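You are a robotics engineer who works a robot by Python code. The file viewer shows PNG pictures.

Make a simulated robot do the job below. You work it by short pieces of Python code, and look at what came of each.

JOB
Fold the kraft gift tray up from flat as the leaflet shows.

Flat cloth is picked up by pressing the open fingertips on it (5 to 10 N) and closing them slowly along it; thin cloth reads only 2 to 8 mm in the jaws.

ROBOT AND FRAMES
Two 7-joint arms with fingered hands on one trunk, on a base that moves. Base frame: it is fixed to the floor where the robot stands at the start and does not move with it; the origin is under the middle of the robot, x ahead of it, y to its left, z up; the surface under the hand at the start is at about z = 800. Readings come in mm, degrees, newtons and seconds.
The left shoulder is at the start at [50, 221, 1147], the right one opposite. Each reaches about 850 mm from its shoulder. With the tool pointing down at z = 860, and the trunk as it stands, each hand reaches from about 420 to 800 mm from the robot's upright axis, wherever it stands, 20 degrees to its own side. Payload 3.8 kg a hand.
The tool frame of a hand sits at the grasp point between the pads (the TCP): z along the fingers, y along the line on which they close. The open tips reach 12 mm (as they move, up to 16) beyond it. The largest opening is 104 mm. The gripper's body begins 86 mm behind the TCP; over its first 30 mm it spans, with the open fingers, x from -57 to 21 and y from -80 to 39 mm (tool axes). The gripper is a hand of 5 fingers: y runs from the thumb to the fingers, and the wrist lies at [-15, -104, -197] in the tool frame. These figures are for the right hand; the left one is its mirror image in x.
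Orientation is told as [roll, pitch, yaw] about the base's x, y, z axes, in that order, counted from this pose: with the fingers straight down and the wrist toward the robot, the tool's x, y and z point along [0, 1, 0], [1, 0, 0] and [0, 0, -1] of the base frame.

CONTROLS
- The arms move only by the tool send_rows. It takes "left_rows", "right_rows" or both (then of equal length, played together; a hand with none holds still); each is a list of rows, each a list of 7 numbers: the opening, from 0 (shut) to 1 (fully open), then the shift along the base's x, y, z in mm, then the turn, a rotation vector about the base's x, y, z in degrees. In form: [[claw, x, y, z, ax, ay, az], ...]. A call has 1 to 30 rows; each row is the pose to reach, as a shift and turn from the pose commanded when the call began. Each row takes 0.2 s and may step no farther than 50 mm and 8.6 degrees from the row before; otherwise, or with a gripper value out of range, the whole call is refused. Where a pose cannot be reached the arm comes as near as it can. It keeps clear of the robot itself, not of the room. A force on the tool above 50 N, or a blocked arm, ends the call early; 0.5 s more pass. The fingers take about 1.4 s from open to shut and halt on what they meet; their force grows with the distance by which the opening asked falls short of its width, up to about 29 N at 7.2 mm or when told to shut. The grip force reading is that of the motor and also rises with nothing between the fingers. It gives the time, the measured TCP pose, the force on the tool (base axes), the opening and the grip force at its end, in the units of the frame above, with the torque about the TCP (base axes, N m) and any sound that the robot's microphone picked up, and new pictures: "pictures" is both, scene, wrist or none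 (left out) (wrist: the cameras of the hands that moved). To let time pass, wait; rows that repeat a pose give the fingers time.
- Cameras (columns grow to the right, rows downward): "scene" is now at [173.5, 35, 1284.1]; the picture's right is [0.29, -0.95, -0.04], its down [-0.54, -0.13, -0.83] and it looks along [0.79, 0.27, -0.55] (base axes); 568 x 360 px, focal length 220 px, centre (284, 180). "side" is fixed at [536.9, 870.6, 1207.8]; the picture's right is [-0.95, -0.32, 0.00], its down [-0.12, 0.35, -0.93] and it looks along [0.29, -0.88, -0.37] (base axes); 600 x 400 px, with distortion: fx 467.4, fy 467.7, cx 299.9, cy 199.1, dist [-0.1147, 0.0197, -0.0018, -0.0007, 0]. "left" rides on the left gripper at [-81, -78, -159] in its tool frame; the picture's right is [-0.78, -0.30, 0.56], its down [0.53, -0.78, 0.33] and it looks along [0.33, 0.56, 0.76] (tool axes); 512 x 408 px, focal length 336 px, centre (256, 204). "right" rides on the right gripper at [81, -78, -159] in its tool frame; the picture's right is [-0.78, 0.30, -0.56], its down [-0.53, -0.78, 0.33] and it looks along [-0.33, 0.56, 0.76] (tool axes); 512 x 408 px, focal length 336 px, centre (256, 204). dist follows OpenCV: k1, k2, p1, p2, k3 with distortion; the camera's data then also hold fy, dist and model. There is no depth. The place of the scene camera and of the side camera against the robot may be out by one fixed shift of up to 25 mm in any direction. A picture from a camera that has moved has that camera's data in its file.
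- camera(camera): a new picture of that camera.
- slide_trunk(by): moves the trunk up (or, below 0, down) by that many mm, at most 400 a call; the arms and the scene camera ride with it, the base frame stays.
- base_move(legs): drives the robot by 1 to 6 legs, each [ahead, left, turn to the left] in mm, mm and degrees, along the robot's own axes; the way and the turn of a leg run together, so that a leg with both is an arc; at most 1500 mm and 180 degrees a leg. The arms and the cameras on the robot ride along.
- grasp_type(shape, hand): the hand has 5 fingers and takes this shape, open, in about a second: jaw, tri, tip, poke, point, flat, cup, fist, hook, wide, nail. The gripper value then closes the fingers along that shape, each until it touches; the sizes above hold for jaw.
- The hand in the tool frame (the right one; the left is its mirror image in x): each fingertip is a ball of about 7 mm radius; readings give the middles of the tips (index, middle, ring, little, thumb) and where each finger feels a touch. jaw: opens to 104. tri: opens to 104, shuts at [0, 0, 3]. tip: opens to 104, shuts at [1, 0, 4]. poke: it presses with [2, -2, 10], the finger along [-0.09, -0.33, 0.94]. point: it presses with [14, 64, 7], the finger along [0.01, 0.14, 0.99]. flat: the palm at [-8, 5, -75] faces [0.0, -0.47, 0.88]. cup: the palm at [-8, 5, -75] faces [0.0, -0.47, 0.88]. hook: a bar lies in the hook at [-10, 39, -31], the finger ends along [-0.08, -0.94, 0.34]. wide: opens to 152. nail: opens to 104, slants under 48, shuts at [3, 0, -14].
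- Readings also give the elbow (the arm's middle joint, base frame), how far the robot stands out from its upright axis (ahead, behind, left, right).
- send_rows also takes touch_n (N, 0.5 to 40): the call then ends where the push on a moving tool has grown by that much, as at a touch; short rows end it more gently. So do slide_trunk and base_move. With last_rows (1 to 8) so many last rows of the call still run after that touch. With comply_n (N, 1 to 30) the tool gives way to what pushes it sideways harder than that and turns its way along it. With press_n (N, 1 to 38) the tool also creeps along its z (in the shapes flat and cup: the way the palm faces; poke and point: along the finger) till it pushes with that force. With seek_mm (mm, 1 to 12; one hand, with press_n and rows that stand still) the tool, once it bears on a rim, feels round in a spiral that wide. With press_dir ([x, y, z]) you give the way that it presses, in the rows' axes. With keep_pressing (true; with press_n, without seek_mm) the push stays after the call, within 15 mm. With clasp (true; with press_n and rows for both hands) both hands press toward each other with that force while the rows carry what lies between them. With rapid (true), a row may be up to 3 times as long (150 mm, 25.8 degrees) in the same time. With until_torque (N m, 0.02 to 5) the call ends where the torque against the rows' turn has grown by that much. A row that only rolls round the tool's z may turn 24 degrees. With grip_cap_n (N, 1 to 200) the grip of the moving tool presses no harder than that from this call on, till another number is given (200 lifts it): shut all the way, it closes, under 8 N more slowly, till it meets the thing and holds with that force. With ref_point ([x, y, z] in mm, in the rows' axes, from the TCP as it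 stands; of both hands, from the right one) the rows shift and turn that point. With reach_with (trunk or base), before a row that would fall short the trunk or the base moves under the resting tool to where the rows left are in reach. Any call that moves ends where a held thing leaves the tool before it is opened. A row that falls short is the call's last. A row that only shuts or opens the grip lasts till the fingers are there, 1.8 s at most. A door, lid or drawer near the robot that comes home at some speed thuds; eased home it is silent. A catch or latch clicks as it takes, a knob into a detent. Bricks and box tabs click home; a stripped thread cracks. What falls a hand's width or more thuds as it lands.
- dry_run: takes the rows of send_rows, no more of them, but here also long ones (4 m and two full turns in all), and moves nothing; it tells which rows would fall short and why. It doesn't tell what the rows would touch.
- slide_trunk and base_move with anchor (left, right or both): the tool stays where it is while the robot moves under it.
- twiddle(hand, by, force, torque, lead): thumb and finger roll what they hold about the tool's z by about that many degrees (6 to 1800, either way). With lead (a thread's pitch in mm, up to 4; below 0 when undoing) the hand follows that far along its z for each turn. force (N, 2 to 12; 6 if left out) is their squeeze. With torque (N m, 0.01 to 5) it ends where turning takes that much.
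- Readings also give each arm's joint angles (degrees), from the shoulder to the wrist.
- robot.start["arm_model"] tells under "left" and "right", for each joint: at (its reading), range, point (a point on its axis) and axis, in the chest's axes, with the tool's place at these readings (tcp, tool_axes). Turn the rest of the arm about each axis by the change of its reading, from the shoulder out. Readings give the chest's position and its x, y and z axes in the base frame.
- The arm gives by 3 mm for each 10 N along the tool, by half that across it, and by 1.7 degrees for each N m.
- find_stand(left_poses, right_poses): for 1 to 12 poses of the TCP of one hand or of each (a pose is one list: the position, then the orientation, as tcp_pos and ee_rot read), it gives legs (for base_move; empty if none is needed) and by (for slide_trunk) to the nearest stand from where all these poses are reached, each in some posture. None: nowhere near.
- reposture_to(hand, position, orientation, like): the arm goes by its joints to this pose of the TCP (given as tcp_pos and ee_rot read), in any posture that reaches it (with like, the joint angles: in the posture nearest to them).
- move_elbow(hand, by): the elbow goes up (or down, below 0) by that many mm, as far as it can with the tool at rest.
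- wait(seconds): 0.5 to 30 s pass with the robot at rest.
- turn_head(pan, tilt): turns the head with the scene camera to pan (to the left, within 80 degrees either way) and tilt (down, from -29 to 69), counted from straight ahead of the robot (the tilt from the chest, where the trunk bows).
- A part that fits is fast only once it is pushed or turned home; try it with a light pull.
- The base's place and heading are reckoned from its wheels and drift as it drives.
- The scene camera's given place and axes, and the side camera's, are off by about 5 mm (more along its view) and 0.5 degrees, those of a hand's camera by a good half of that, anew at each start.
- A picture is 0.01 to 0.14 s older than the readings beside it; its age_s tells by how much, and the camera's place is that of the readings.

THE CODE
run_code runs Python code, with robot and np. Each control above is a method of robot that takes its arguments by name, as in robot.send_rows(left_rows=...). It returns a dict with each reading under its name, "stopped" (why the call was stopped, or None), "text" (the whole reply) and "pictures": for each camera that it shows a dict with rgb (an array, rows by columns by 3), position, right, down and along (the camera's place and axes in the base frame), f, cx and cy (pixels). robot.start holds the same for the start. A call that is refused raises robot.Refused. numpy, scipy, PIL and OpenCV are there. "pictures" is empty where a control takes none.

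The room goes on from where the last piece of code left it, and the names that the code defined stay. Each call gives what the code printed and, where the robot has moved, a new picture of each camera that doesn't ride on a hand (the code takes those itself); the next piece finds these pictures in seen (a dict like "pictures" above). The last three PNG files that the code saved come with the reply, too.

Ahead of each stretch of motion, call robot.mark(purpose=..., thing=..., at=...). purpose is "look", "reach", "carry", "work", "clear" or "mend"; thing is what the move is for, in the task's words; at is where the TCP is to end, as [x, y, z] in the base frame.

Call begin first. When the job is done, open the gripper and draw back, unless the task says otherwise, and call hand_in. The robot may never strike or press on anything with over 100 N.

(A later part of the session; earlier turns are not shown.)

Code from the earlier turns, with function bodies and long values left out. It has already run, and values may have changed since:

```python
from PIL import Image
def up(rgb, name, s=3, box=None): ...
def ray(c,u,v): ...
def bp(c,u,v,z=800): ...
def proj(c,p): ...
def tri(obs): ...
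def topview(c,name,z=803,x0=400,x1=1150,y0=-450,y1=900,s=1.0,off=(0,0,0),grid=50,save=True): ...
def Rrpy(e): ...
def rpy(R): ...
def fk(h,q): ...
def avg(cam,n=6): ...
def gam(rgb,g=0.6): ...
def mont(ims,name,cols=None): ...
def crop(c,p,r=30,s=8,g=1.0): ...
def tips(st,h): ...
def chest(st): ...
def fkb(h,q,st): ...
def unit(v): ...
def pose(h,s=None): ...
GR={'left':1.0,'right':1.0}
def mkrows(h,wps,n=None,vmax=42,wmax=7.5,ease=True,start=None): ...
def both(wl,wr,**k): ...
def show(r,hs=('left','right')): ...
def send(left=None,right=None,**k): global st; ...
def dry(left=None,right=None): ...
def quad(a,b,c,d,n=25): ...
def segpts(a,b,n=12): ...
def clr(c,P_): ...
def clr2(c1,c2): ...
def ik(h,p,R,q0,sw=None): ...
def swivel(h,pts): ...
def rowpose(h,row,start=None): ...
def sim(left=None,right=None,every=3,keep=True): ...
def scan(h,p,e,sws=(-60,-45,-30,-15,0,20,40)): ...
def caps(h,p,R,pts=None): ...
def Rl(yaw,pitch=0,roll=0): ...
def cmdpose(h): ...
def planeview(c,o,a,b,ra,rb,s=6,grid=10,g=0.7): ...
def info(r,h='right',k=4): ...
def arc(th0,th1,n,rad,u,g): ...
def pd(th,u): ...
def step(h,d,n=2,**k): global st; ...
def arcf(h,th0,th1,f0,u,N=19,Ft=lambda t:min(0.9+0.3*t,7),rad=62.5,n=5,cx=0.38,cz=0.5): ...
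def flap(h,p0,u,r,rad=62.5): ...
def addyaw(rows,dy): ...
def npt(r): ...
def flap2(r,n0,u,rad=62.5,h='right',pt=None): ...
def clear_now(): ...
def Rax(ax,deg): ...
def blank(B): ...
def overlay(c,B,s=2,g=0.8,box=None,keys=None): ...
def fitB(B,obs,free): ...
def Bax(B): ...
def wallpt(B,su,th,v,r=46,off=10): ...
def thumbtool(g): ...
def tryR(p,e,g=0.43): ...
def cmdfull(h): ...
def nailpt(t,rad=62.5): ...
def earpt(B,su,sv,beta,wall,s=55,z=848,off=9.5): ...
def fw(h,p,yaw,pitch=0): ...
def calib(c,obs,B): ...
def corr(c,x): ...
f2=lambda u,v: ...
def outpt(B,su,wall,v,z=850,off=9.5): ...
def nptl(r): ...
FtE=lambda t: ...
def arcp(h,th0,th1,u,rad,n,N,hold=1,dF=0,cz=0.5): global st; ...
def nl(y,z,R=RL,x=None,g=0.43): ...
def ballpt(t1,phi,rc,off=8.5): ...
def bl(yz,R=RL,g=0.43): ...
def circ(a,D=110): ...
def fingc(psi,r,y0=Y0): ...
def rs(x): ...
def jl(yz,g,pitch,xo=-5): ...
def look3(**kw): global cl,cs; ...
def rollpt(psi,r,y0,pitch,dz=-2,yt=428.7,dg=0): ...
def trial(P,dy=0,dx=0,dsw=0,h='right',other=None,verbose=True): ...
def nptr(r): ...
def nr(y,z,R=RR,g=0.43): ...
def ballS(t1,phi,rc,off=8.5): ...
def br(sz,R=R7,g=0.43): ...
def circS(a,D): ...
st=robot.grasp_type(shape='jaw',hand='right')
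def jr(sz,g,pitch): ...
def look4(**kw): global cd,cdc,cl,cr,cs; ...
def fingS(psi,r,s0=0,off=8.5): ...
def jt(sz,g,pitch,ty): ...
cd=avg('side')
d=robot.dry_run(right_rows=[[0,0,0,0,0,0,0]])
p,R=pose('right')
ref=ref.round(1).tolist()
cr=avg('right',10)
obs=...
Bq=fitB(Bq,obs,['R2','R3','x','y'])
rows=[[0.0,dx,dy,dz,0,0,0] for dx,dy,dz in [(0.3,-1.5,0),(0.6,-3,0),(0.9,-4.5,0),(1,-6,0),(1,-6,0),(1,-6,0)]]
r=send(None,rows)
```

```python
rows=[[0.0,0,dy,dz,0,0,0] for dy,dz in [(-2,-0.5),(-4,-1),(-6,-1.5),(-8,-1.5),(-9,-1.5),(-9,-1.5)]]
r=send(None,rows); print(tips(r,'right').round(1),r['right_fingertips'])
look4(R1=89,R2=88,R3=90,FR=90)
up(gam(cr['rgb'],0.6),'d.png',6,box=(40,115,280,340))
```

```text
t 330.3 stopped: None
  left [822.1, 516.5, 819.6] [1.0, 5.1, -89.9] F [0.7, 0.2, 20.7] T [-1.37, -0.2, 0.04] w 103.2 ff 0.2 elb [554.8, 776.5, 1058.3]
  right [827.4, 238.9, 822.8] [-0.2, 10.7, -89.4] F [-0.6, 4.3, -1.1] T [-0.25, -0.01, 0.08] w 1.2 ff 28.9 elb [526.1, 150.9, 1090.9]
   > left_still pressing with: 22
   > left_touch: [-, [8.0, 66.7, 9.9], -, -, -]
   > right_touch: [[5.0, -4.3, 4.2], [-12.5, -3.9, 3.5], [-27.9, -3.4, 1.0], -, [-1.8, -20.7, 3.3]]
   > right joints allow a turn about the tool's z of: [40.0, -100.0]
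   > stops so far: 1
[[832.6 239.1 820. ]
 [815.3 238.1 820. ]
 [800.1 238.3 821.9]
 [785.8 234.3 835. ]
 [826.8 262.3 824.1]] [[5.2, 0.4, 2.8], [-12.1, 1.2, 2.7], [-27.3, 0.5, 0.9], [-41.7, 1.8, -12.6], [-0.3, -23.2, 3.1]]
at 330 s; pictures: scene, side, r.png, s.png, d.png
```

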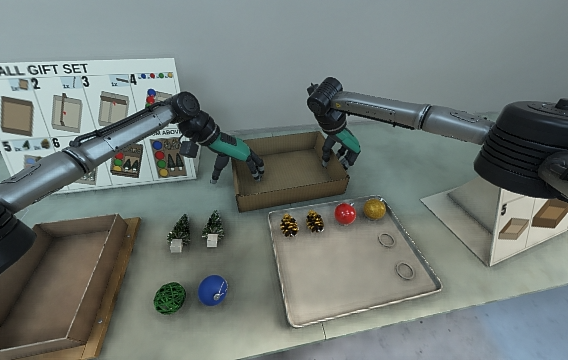

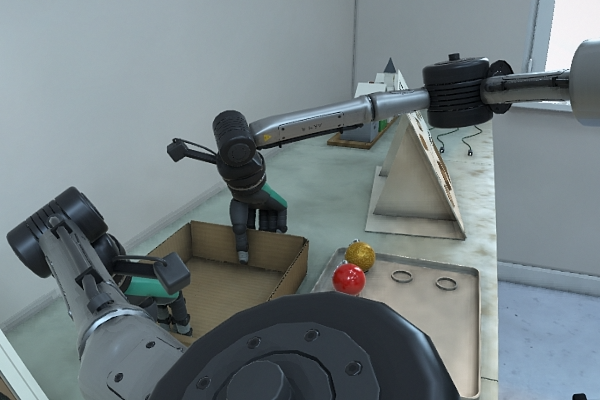

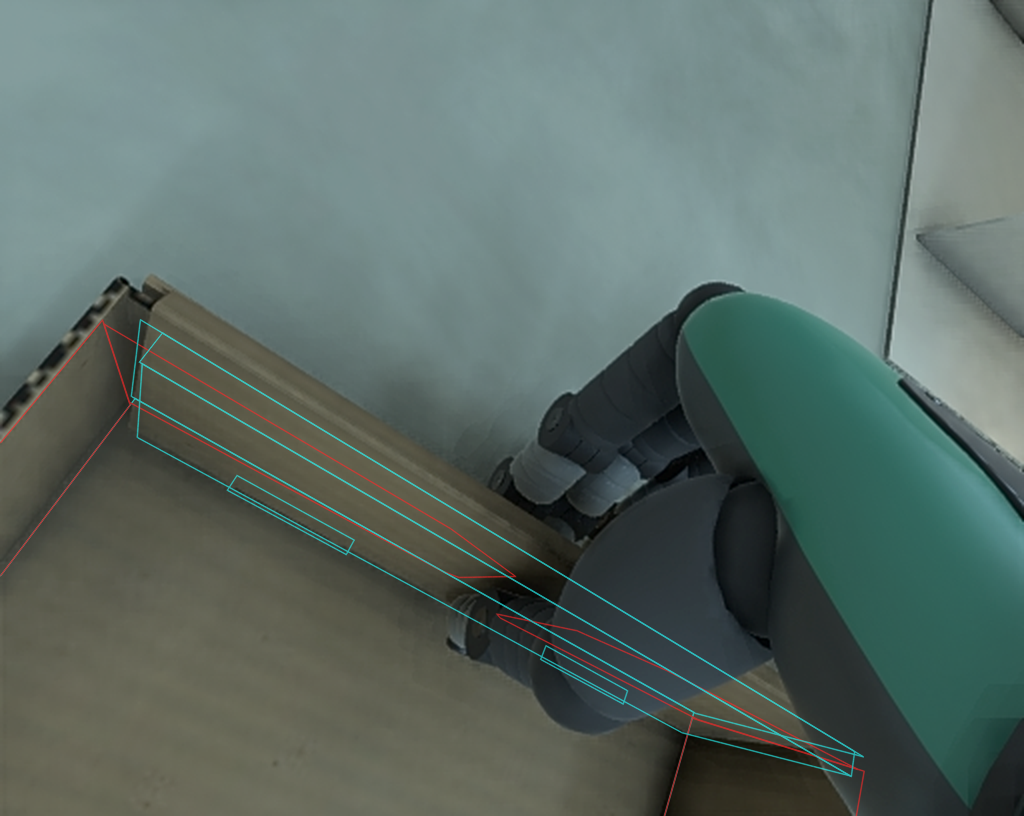

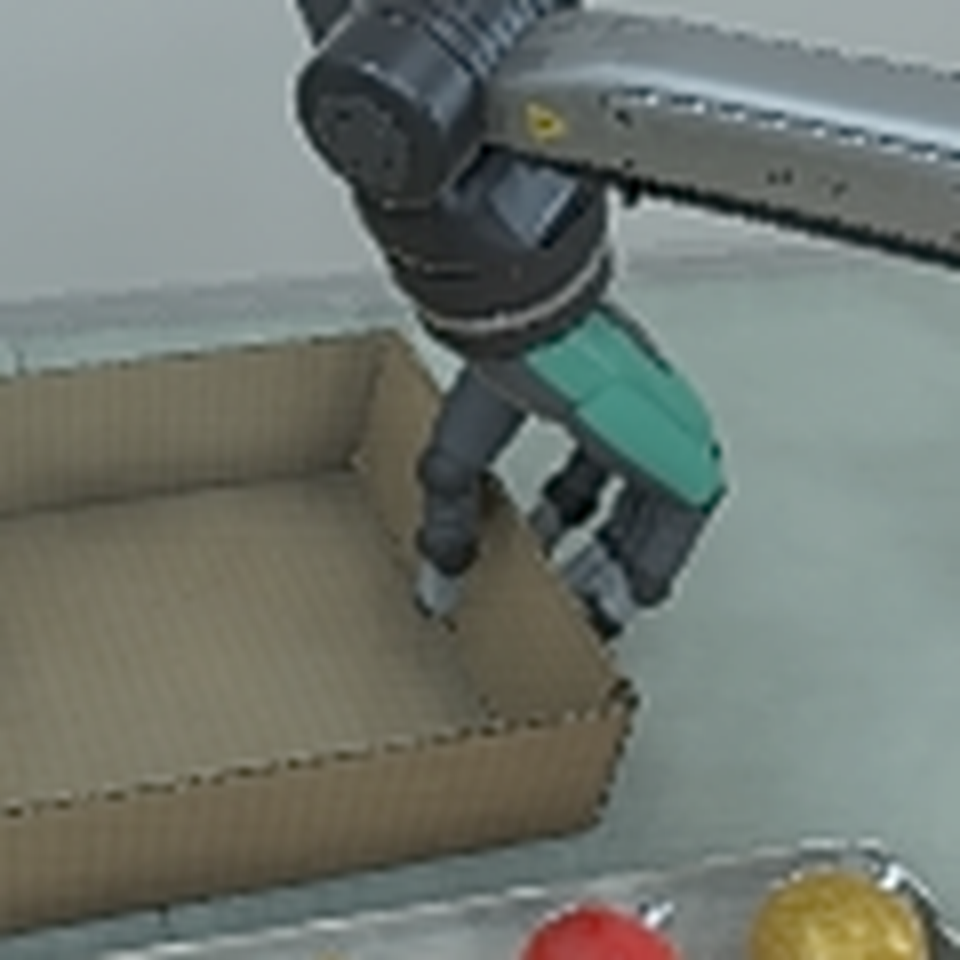

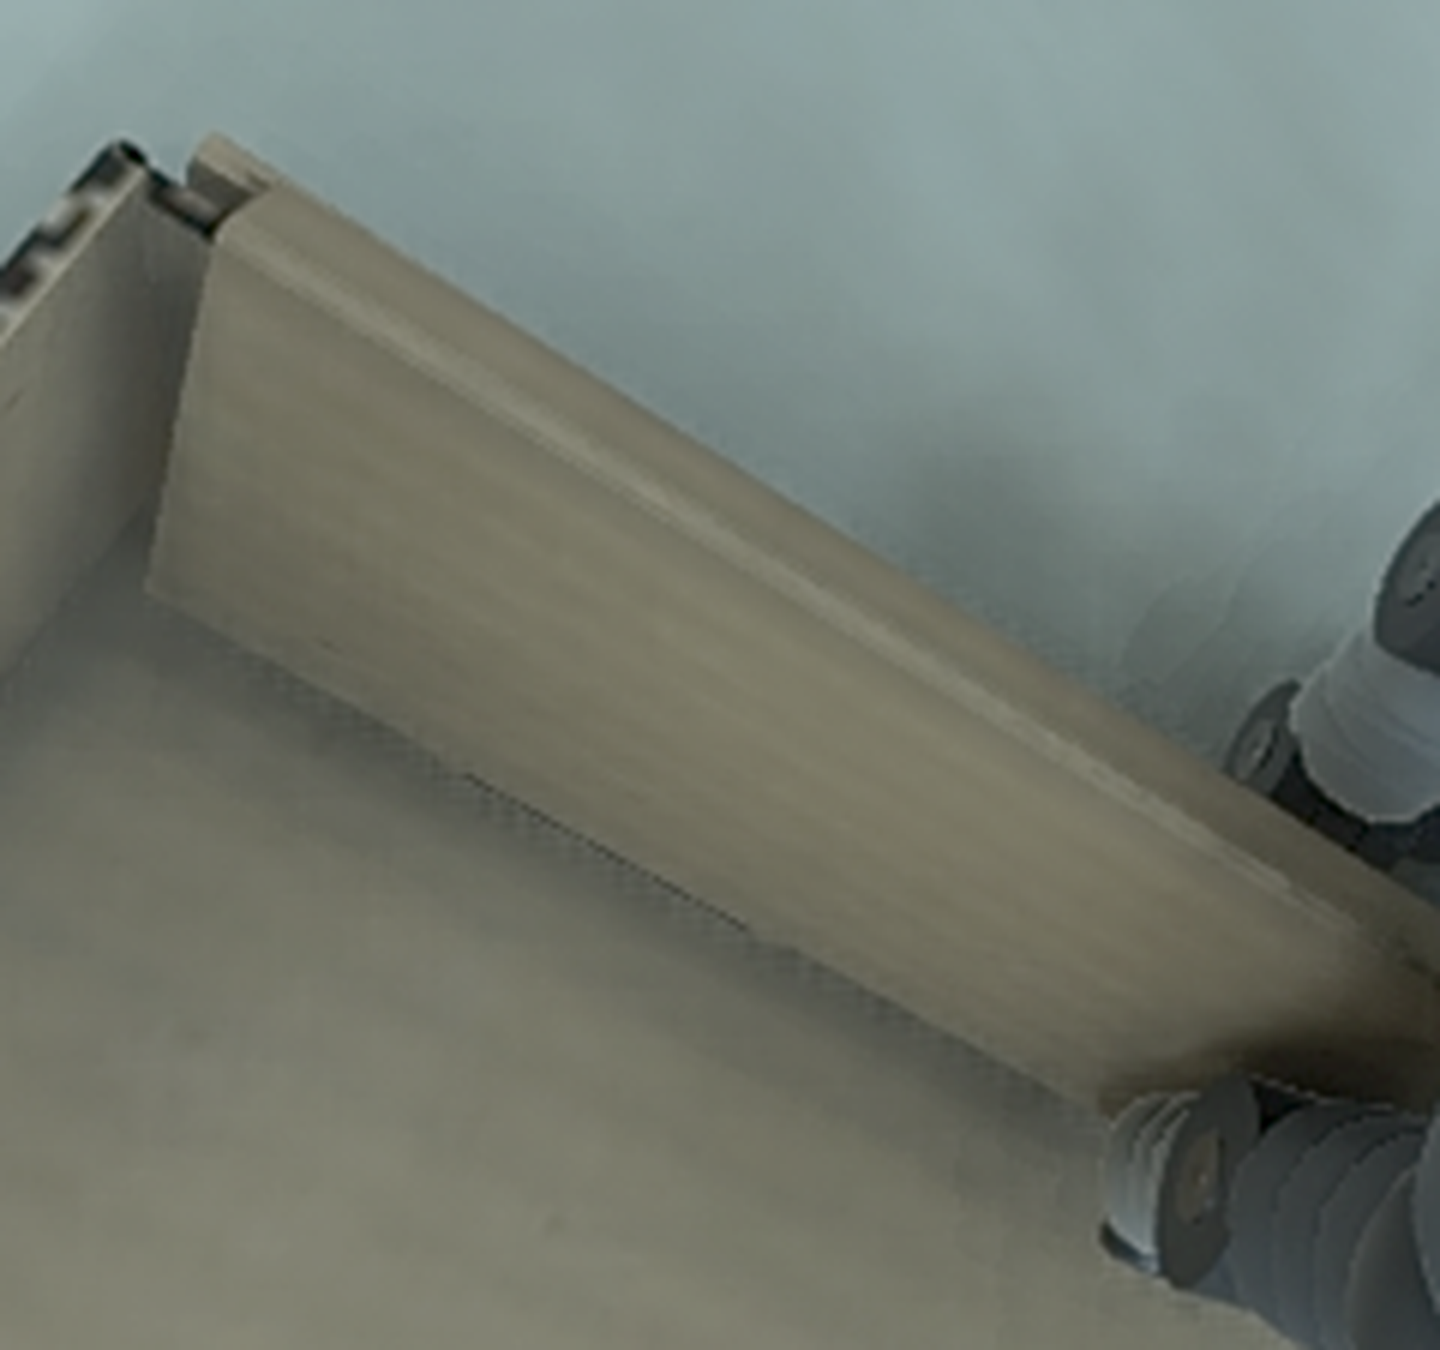

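```python
robot.mark(purpose='mend',thing='right inner wall of the gift tray (tabs dragging short of the slots)',at=[827,251,817])
p,R=pose('right'); pc=p+np.array([0.3,-2.0,0.5]); Rc=Rrpy([0,11.3,-89.6])
GR['right']=0.0
wp=[(np.array([827,245,822.]),Rrpy([0,8,-89.2]),0.2),(np.array([827,251,817.]),Rrpy([0,1.5,-89.2]),0.24)]
rr=mkrows('right',wp,vmax=4,wmax=3,start=(pc,Rc)); print(len(rr)); dry(None,rr)
r=send(None,rr); print(tips(r,'right').round(1),r['right_fingertips'])
look4(y=386.2,x=823.5,R1=89,R2=88,R3=75,FR=90)
up(gam(cr['rgb'],0.6),'d.png',6,box=(40,105,280,340))
```

```text
7
every row is in reach
right fingertips at the last pose, as now bent (base frame): [[830.0, 252.0, 813.0], [813.0, 250.0, 813.0], [798.0, 250.0, 816.0], [783.0, 249.0, 829.0], [823.0, 276.0, 814.0]]
t 332.2 stopped: None
  left [821.0, 513.9, 818.8] [1.2, 4.8, -89.8] F [2.7, -4.6, 21.3] T [-1.39, -0.21, 0.12] w 103.2 ff 0.1 elb [555.8, 771.1, 1058.6]
  right [825.7, 251.4, 817.4] [-0.1, 1.5, -89.0] F [-1.2, 1.6, 1.6] T [0.03, 0.0, 0.05] w 28.7 ff 0.0 elb [541.2, 180.6, 1087.5]
   > left_still pressing with: 22
   > left_touch: [-, [9.3, 63.1, 11.0], -, -, -]
   > right_touch: [-, -, -, -, [-0.3, -19.1, 5.0]]
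   > right joints allow a turn about the tool's z of: [40.0, -110.0]
   > stops so far: 1
[[831.6 232.3 812.3]
 [814.8 231.5 812.5]
 [798.6 230.5 815.8]
 [783.1 228.3 829.7]
 [826.3 276.7 814.3]] [[5.6, 19.3, 4.6], [-11.2, 19.8, 4.4], [-27.5, 20.5, 1.1], [-43.0, 22.0, -12.8], [1.0, -25.2, 3.8]]
at 332 s; pictures: scene, side, r.png, s.png, d.png
```

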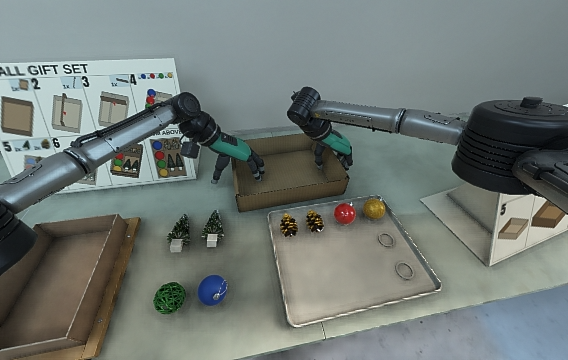

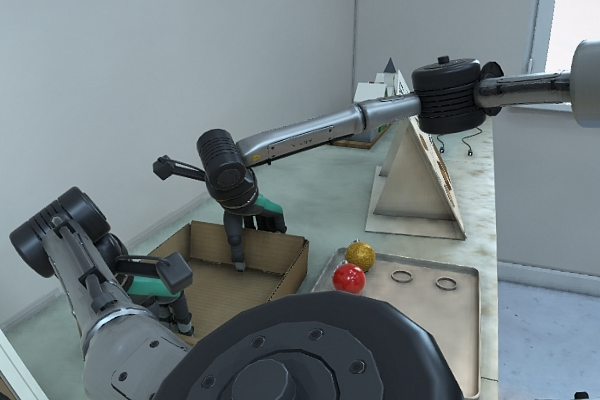

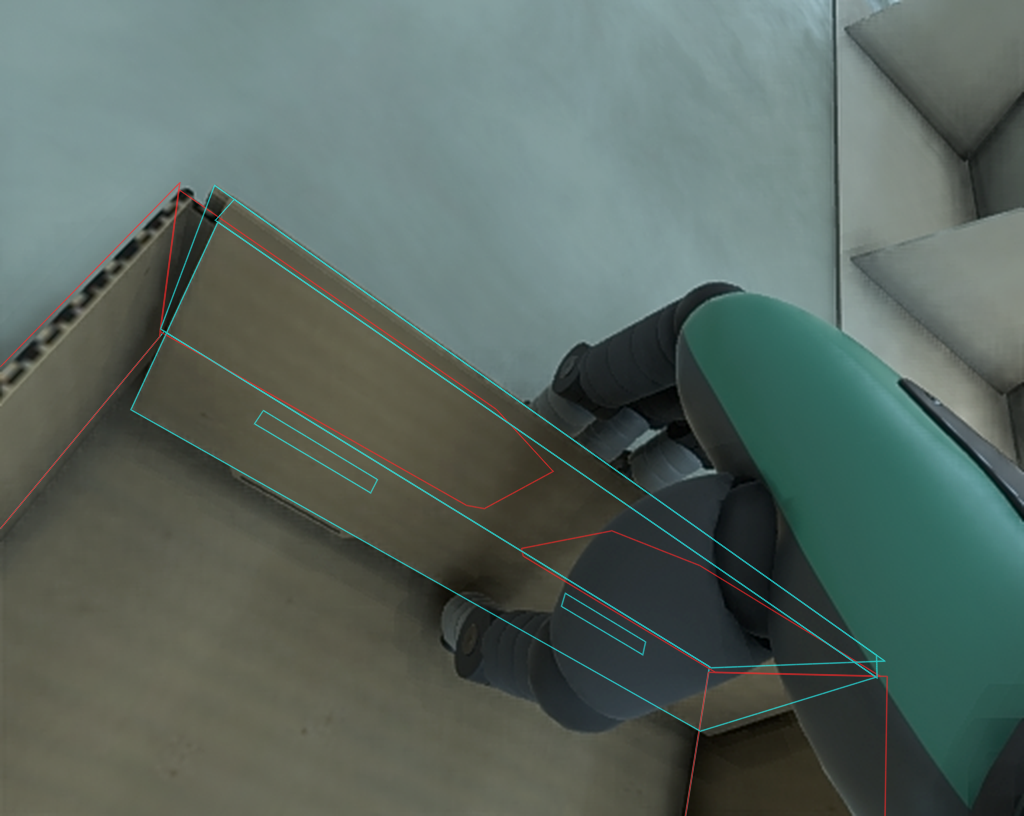

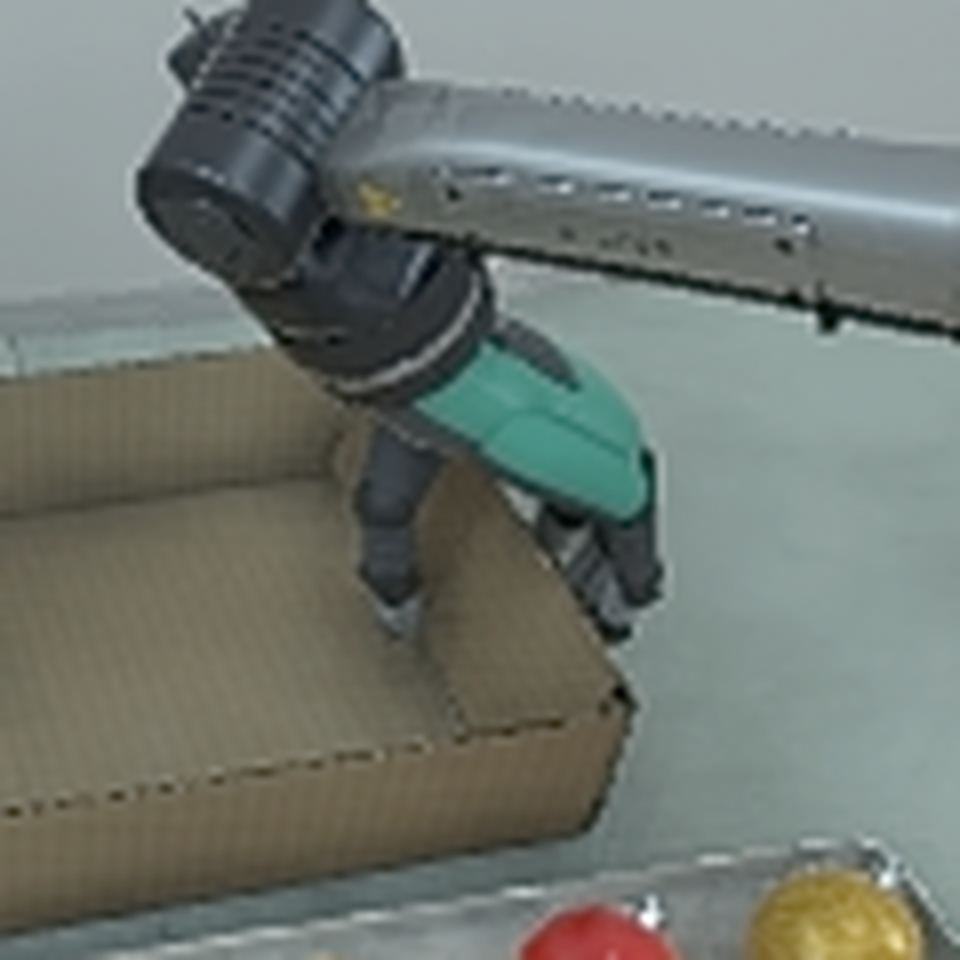

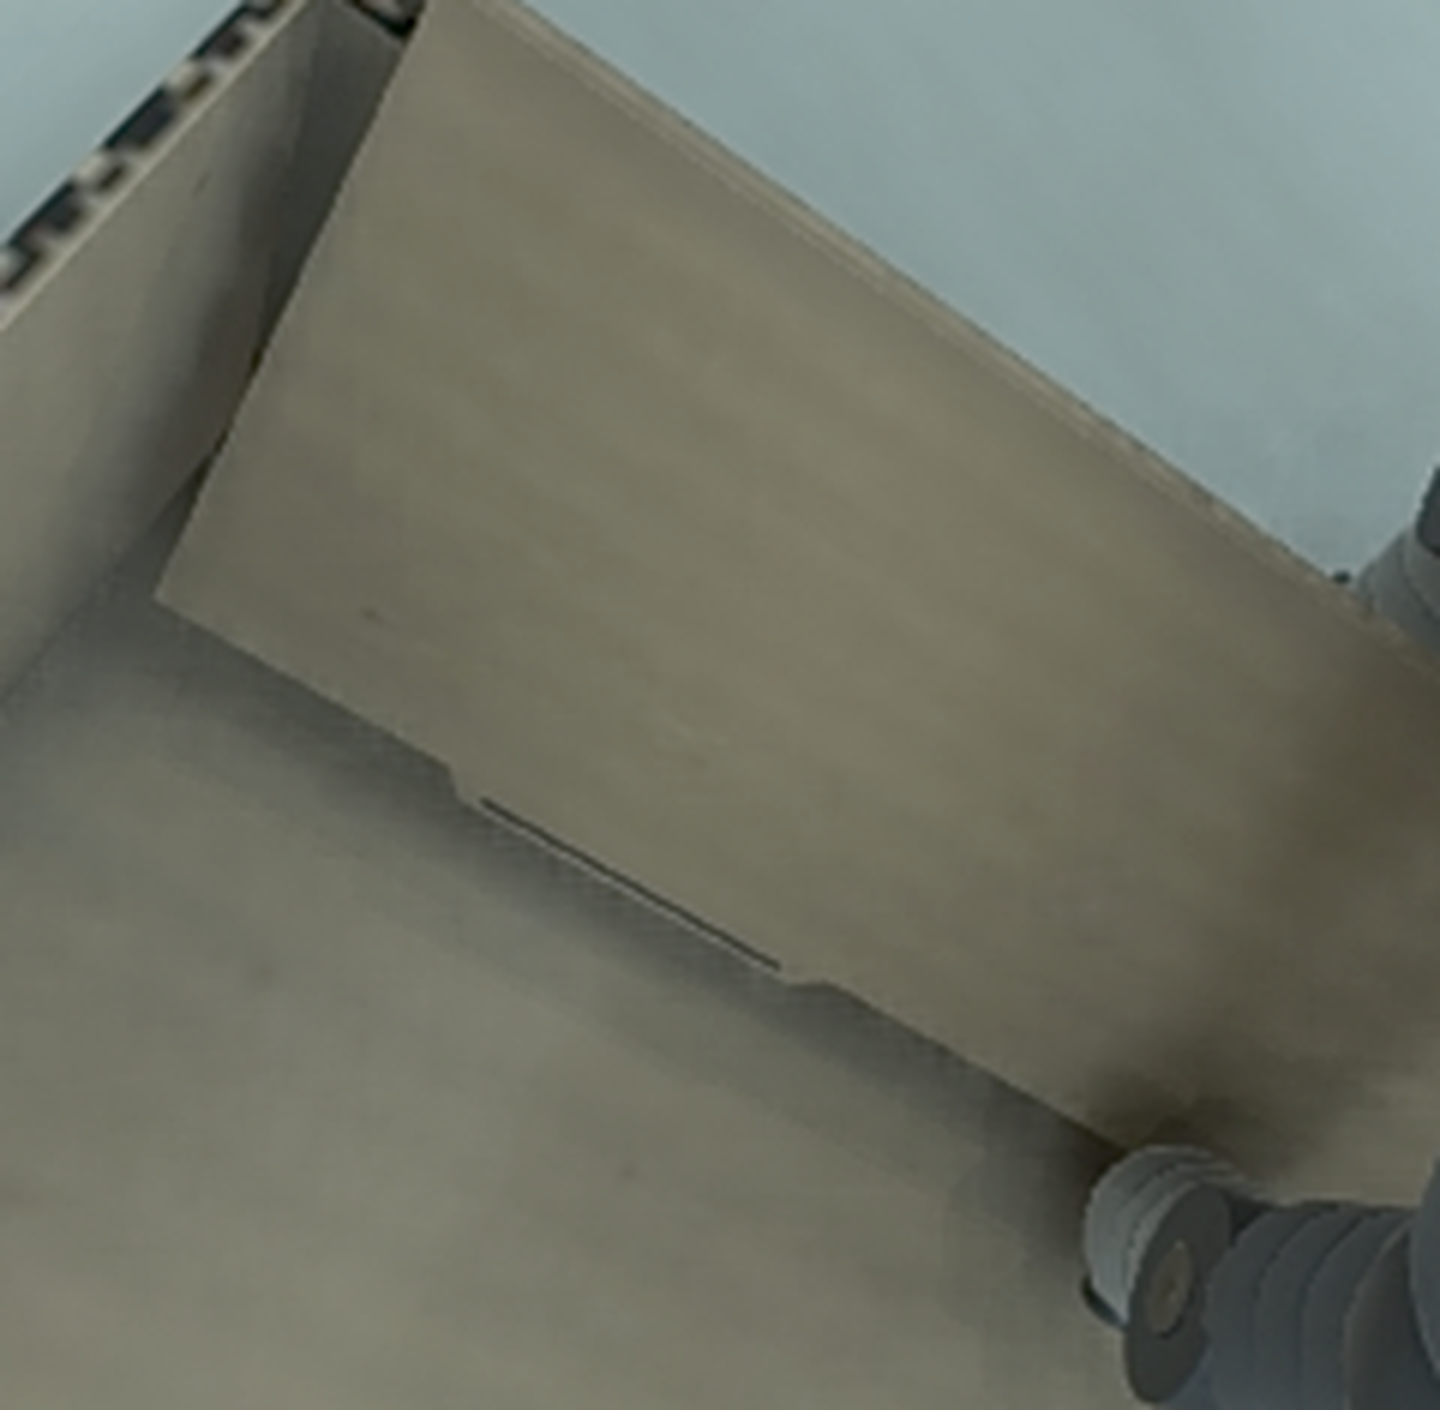

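```python
print(st['text'])
look4()
info(st,'right',4)
print(tips(st,'right'))
```

```text
time: 332.2
left_tcp_pos: [821.0, 513.9, 818.8]
left_ee_rot: [1.2, 4.8, -89.8]
left_force: [2.7, -4.6, 21.3]
left_still pressing with: 22
left_wrist_torque: [-1.39, -0.21, 0.12]
left_grip_width: 103.2
left_finger_force: 0.1
left_shape: jaw
left_fingertips: [[-6.2, 58.1, 2.8], [11.8, 60.1, 3.8], [27.6, 59.2, -0.6], [42.9, 56.6, -19.2], [0.2, -59.5, 2.0]]
left_touch: [-, [9.3, 63.1, 11.0], -, -, -]
left_joint angles: [78.7, 11.3, -74.8, 49.6, 95.4, -67.2, -60.3]
left_elbow: [555.8, 771.1, 1058.6]
right_tcp_pos: [825.7, 251.4, 817.4]
right_ee_rot: [-0.1, 1.5, -89.0]
right_force: [-1.2, 1.6, 1.6]
right_wrist_torque: [0.03, 0.0, 0.05]
right_grip_width: 28.7
right_finger_force: 0.0
right_shape: jaw
right_fingertips: [[5.6, 19.3, 4.6], [-11.2, 19.8, 4.4], [-27.5, 20.5, 1.1], [-43.0, 22.0, -12.8], [1.0, -25.2, 3.8]]
right_touch: [-, -, -, -, [-0.3, -19.1, 5.0]]
right_joint angles: [85.7, 30.5, -92.2, 66.8, -124.8, 99.9, -53.1]
right_elbow: [541.2, 180.6, 1087.5]
right joints allow a turn about the tool's z of: [40.0, -110.0]
trunk travel left (down, up): [-226.0, 231.0]
robot x, y, heading: [228.4, 519.0, 0.1]
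stands out: [656.0, 360.0, 340.0, 412.0]
chest position: [235.8, 521.5, 1152.0]
chest axes: [[0.9903, 0.0039, -0.1389], [-0.0039, 1.0, 0.0003], [0.1389, 0.0003, 0.9903]]
head pan, tilt: [-13.9, 38.1]
stops so far: 1
  tip [826.3 276.7 814.3] tool [1.0, -25.2, 3.8] touch [None, None, None, None, [-0.3, -19.1, 5.0]]
  touch 4 [825.1 270.6 812.9] rel [-1.2 -6.1 -1.4]
[[831.6 232.3 812.3]
 [814.8 231.5 812.5]
 [798.6 230.5 815.8]
 [783.1 228.3 829.7]
 [826.3 276.7 814.3]]
at 332 s; pictures: r.png, s.png, d.png
```

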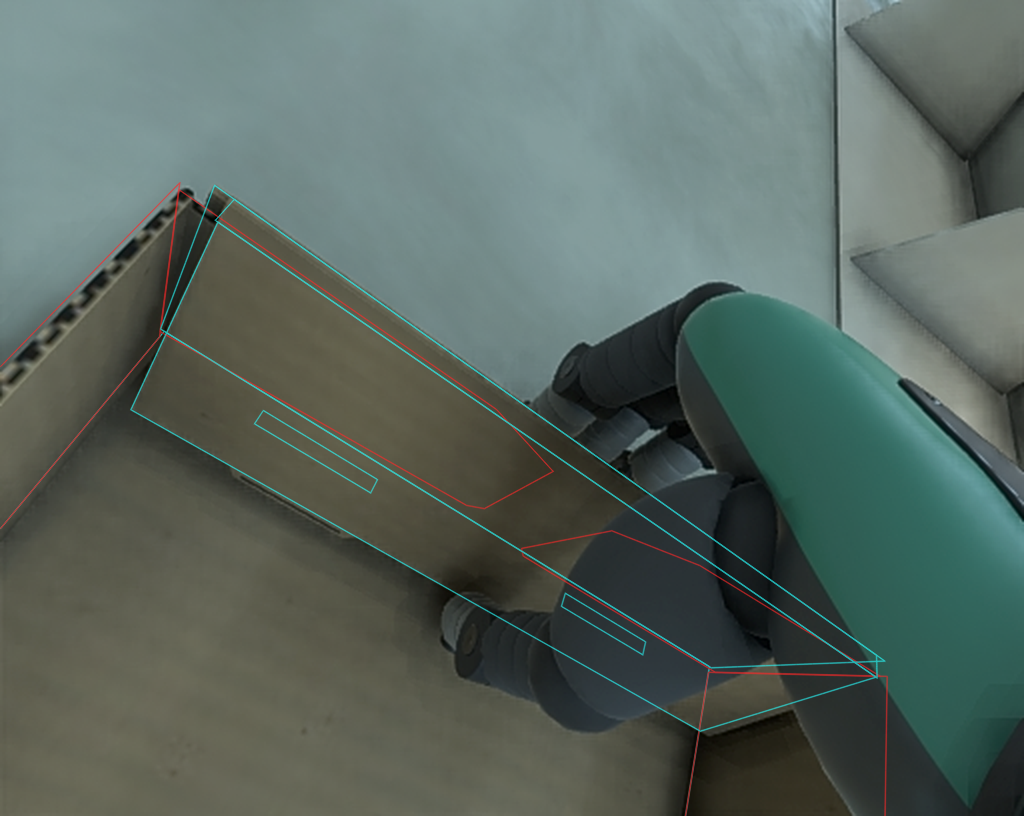

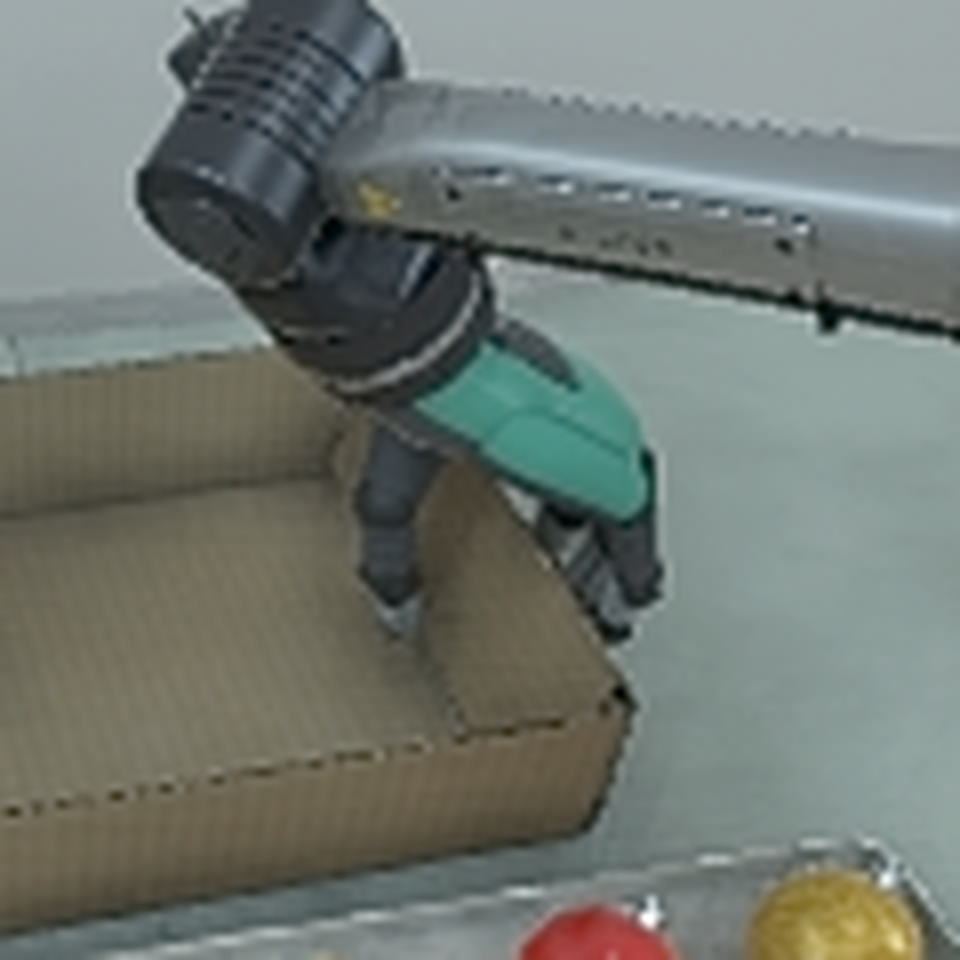

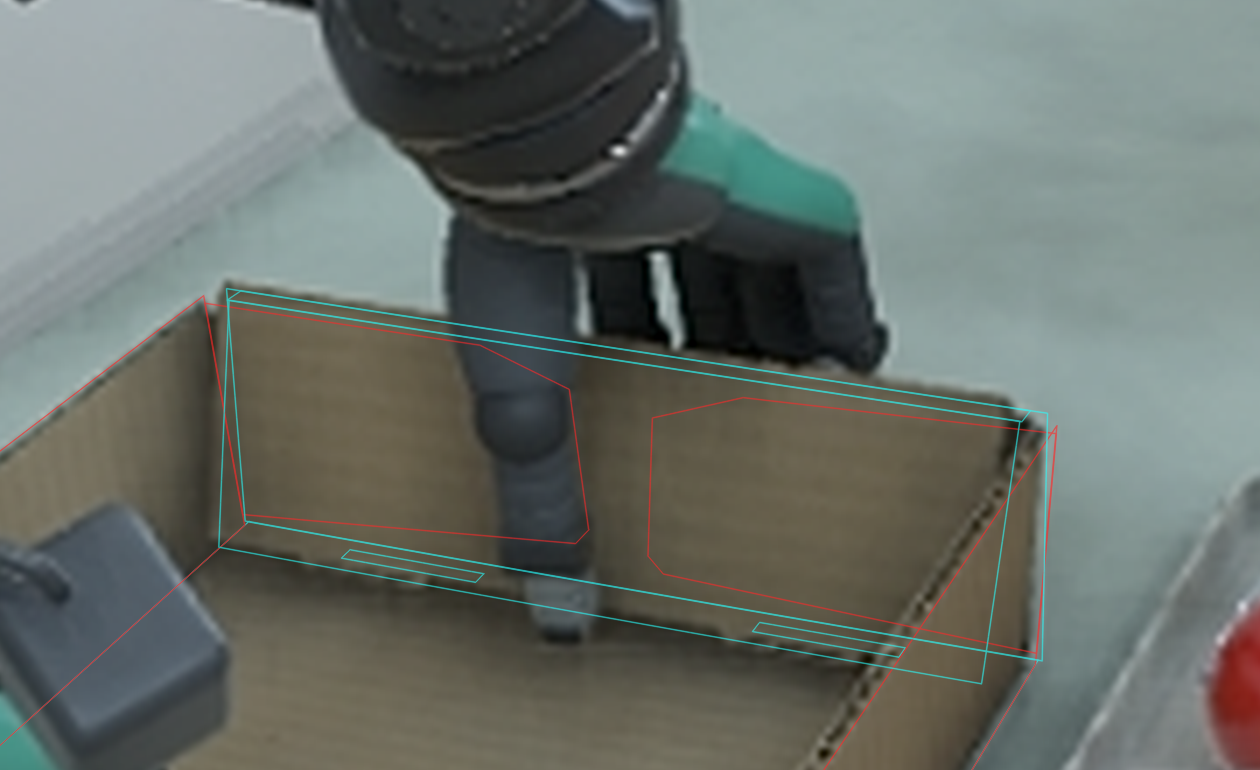

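```python
robot.mark(purpose='work',thing='right inner wall of the gift tray',at=[825.7,249,818.5])
p,R=pose('right')
n=7
rows=[]
for i in range(1,n+1):
    f=min(1,i/6)
    rows.append([0.0, 0, -2.5*f, 1.0*f, 6.5*f, 0, 0])
r=send(right=rows)
info(r,'right',4); print(tips(r,'right'))
```

```text
t 334.8 stopped: None
  left [820.6, 514.9, 819.2] [1.1, 5.0, -89.9] F [-0.4, -1.4, 23.1] T [-1.38, -0.2, -0.01] w 102.4 ff 0.0 elb [553.7, 774.9, 1056.2]
  right [825.1, 246.2, 816.0] [-0.1, 7.6, -89.0] F [-0.5, -2.8, 0.5] T [-0.13, -0.07, 0.16] w 4.8 ff 28.9 elb [532.0, 162.2, 1089.3]
   > left_still pressing with: 22
   > left_touch: [-, [7.9, 58.7, 12.4], -, -, -]
   > right_touch: [[5.5, 1.4, 4.2], [-10.4, 2.3, 2.9], [-26.1, 0.5, 0.3], [-43.7, -0.6, -12.5], [0.6, -13.4, 2.1]]
   > right joints allow a turn about the tool's z of: [40.0, -100.0]
   > stops so far: 1
  tip [825.2 264.  815.2] tool [0.4, -17.5, 3.1] touch [[5.5, 1.4, 4.2], [-10.4, 2.3, 2.9], [-26.1, 0.5, 0.3], [-43.7, -0.6, -12.5], [0.6, -13.4, 2.1]]
  touch 0 [830.6 245.5 811.6] rel [-0.5  4.5  0.9]
  touch 1 [814.7 244.1 812.8] rel [0.  3.6 0.8]
  touch 2 [799.  245.3 815.7] rel [ 1.   6.1 -0.8]
  touch 3 [781.4 244.4 828.5] rel [-0.6  4.9  0.2]
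  touch 4 [825.5 259.8 815.7] rel [ 0.3 -4.2  0.4]
[[831.1 241.  810.7]
 [814.7 240.5 812.1]
 [798.  239.2 816.5]
 [782.  239.5 828.4]
 [825.2 264.  815.2]]
at 335 s; pictures: scene, side
```

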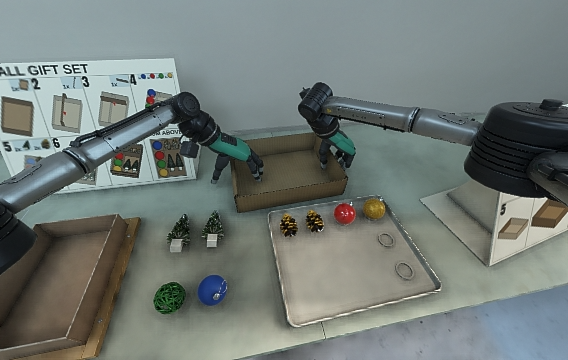

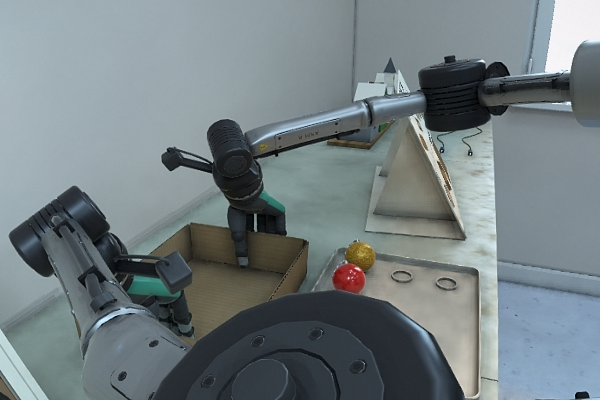

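```python
look4(R3=86)
print(cmdfull('right')[0], rpy(cmdfull('right')[1]))
```

```text
[824.9 248.9 816.9] [  0.2   7.3 -89.4]
at 335 s; pictures: scene, side, r.png, s.png, d.png
```

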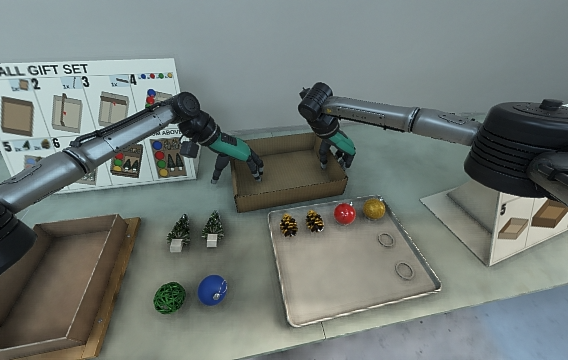

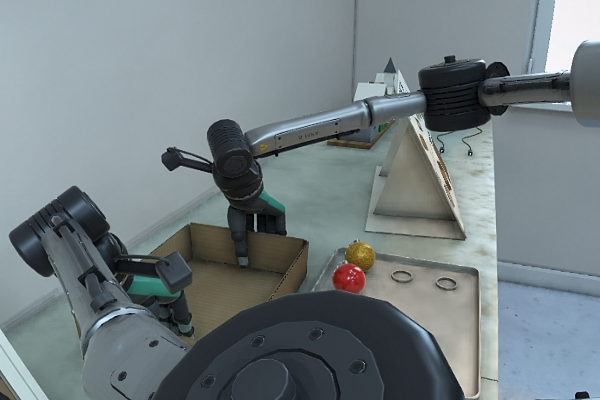

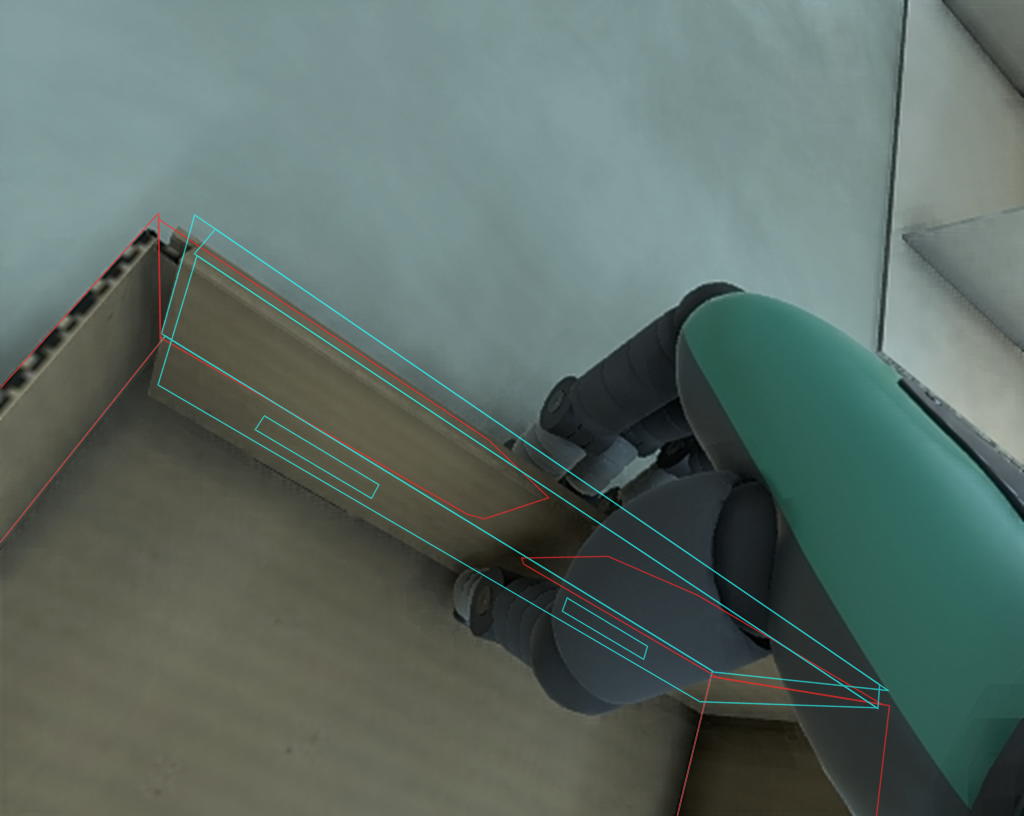

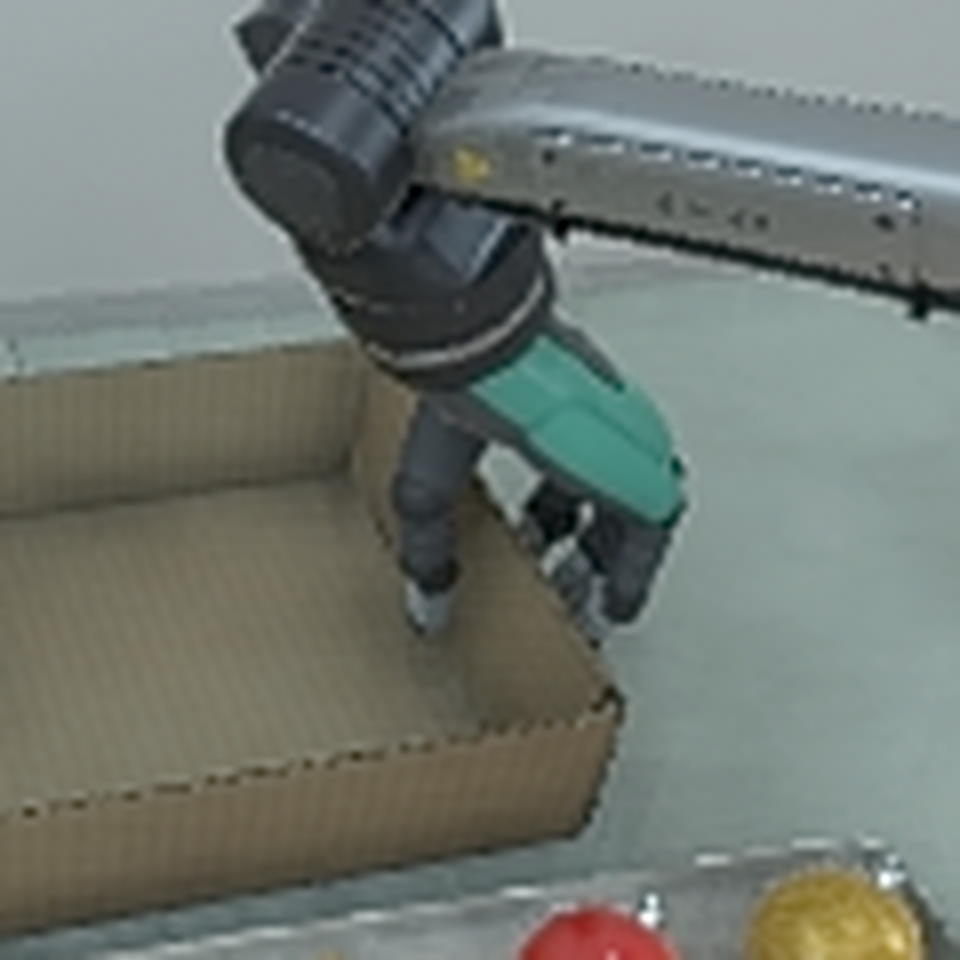

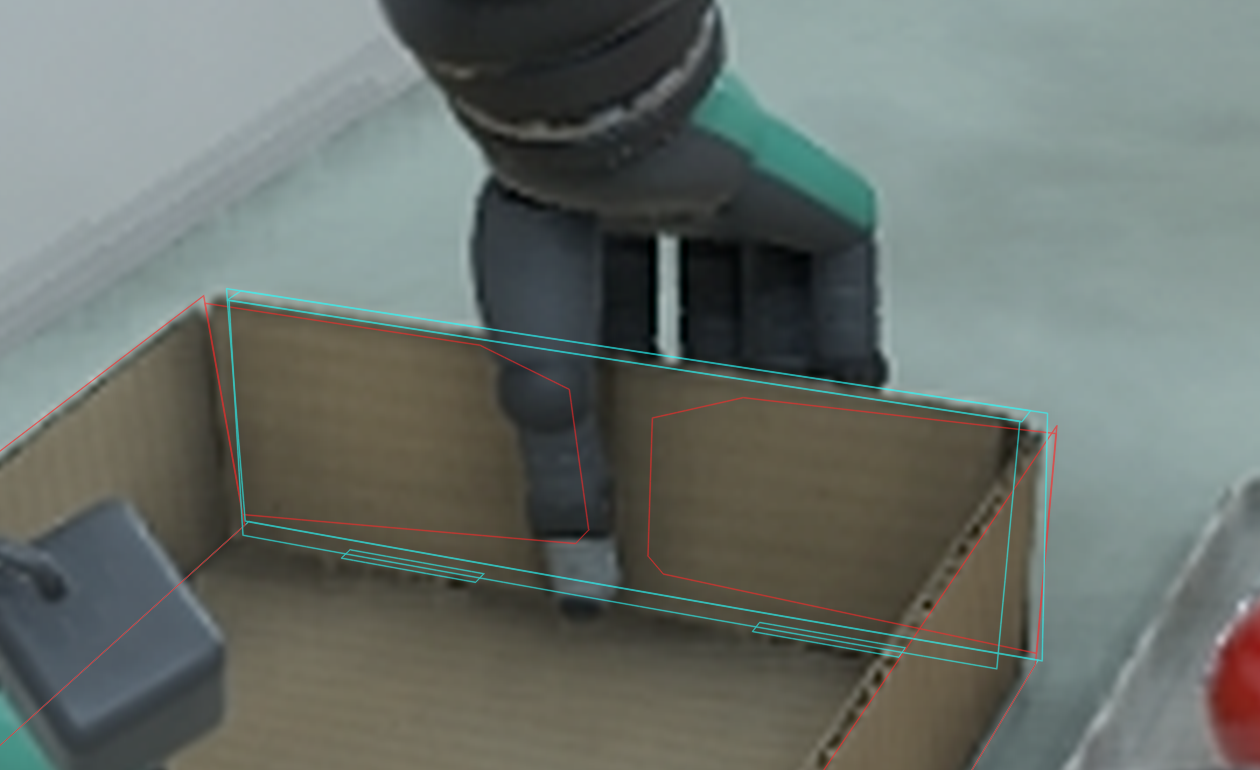

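```python
def enh(img,box,s,lo=None,hi=None):
    x0,y0,x1,y1=box
    a=np.array(img,float)[y0:y1,x0:x1]
    l=np.percentile(a,1) if lo is None else lo; h=np.percentile(a,97) if hi is None else hi
    a=np.clip((a-l)/(h-l),0,1)*255
    return Image.fromarray(a.astype(np.uint8)).resize(((x1-x0)*s,(y1-y0)*s),Image.BICUBIC)
enh(cr['rgb'],(50,100,270,320),5,10,110).save('r.png')
enh(cd['rgb'],(175,215,315,290),9,10,130).save('d.png')
cl=avg('left'); up(gam(cl['rgb'],0.7),'l.png',2)
```

```text
at 335 s; pictures: r.png, d.png, l.png
```

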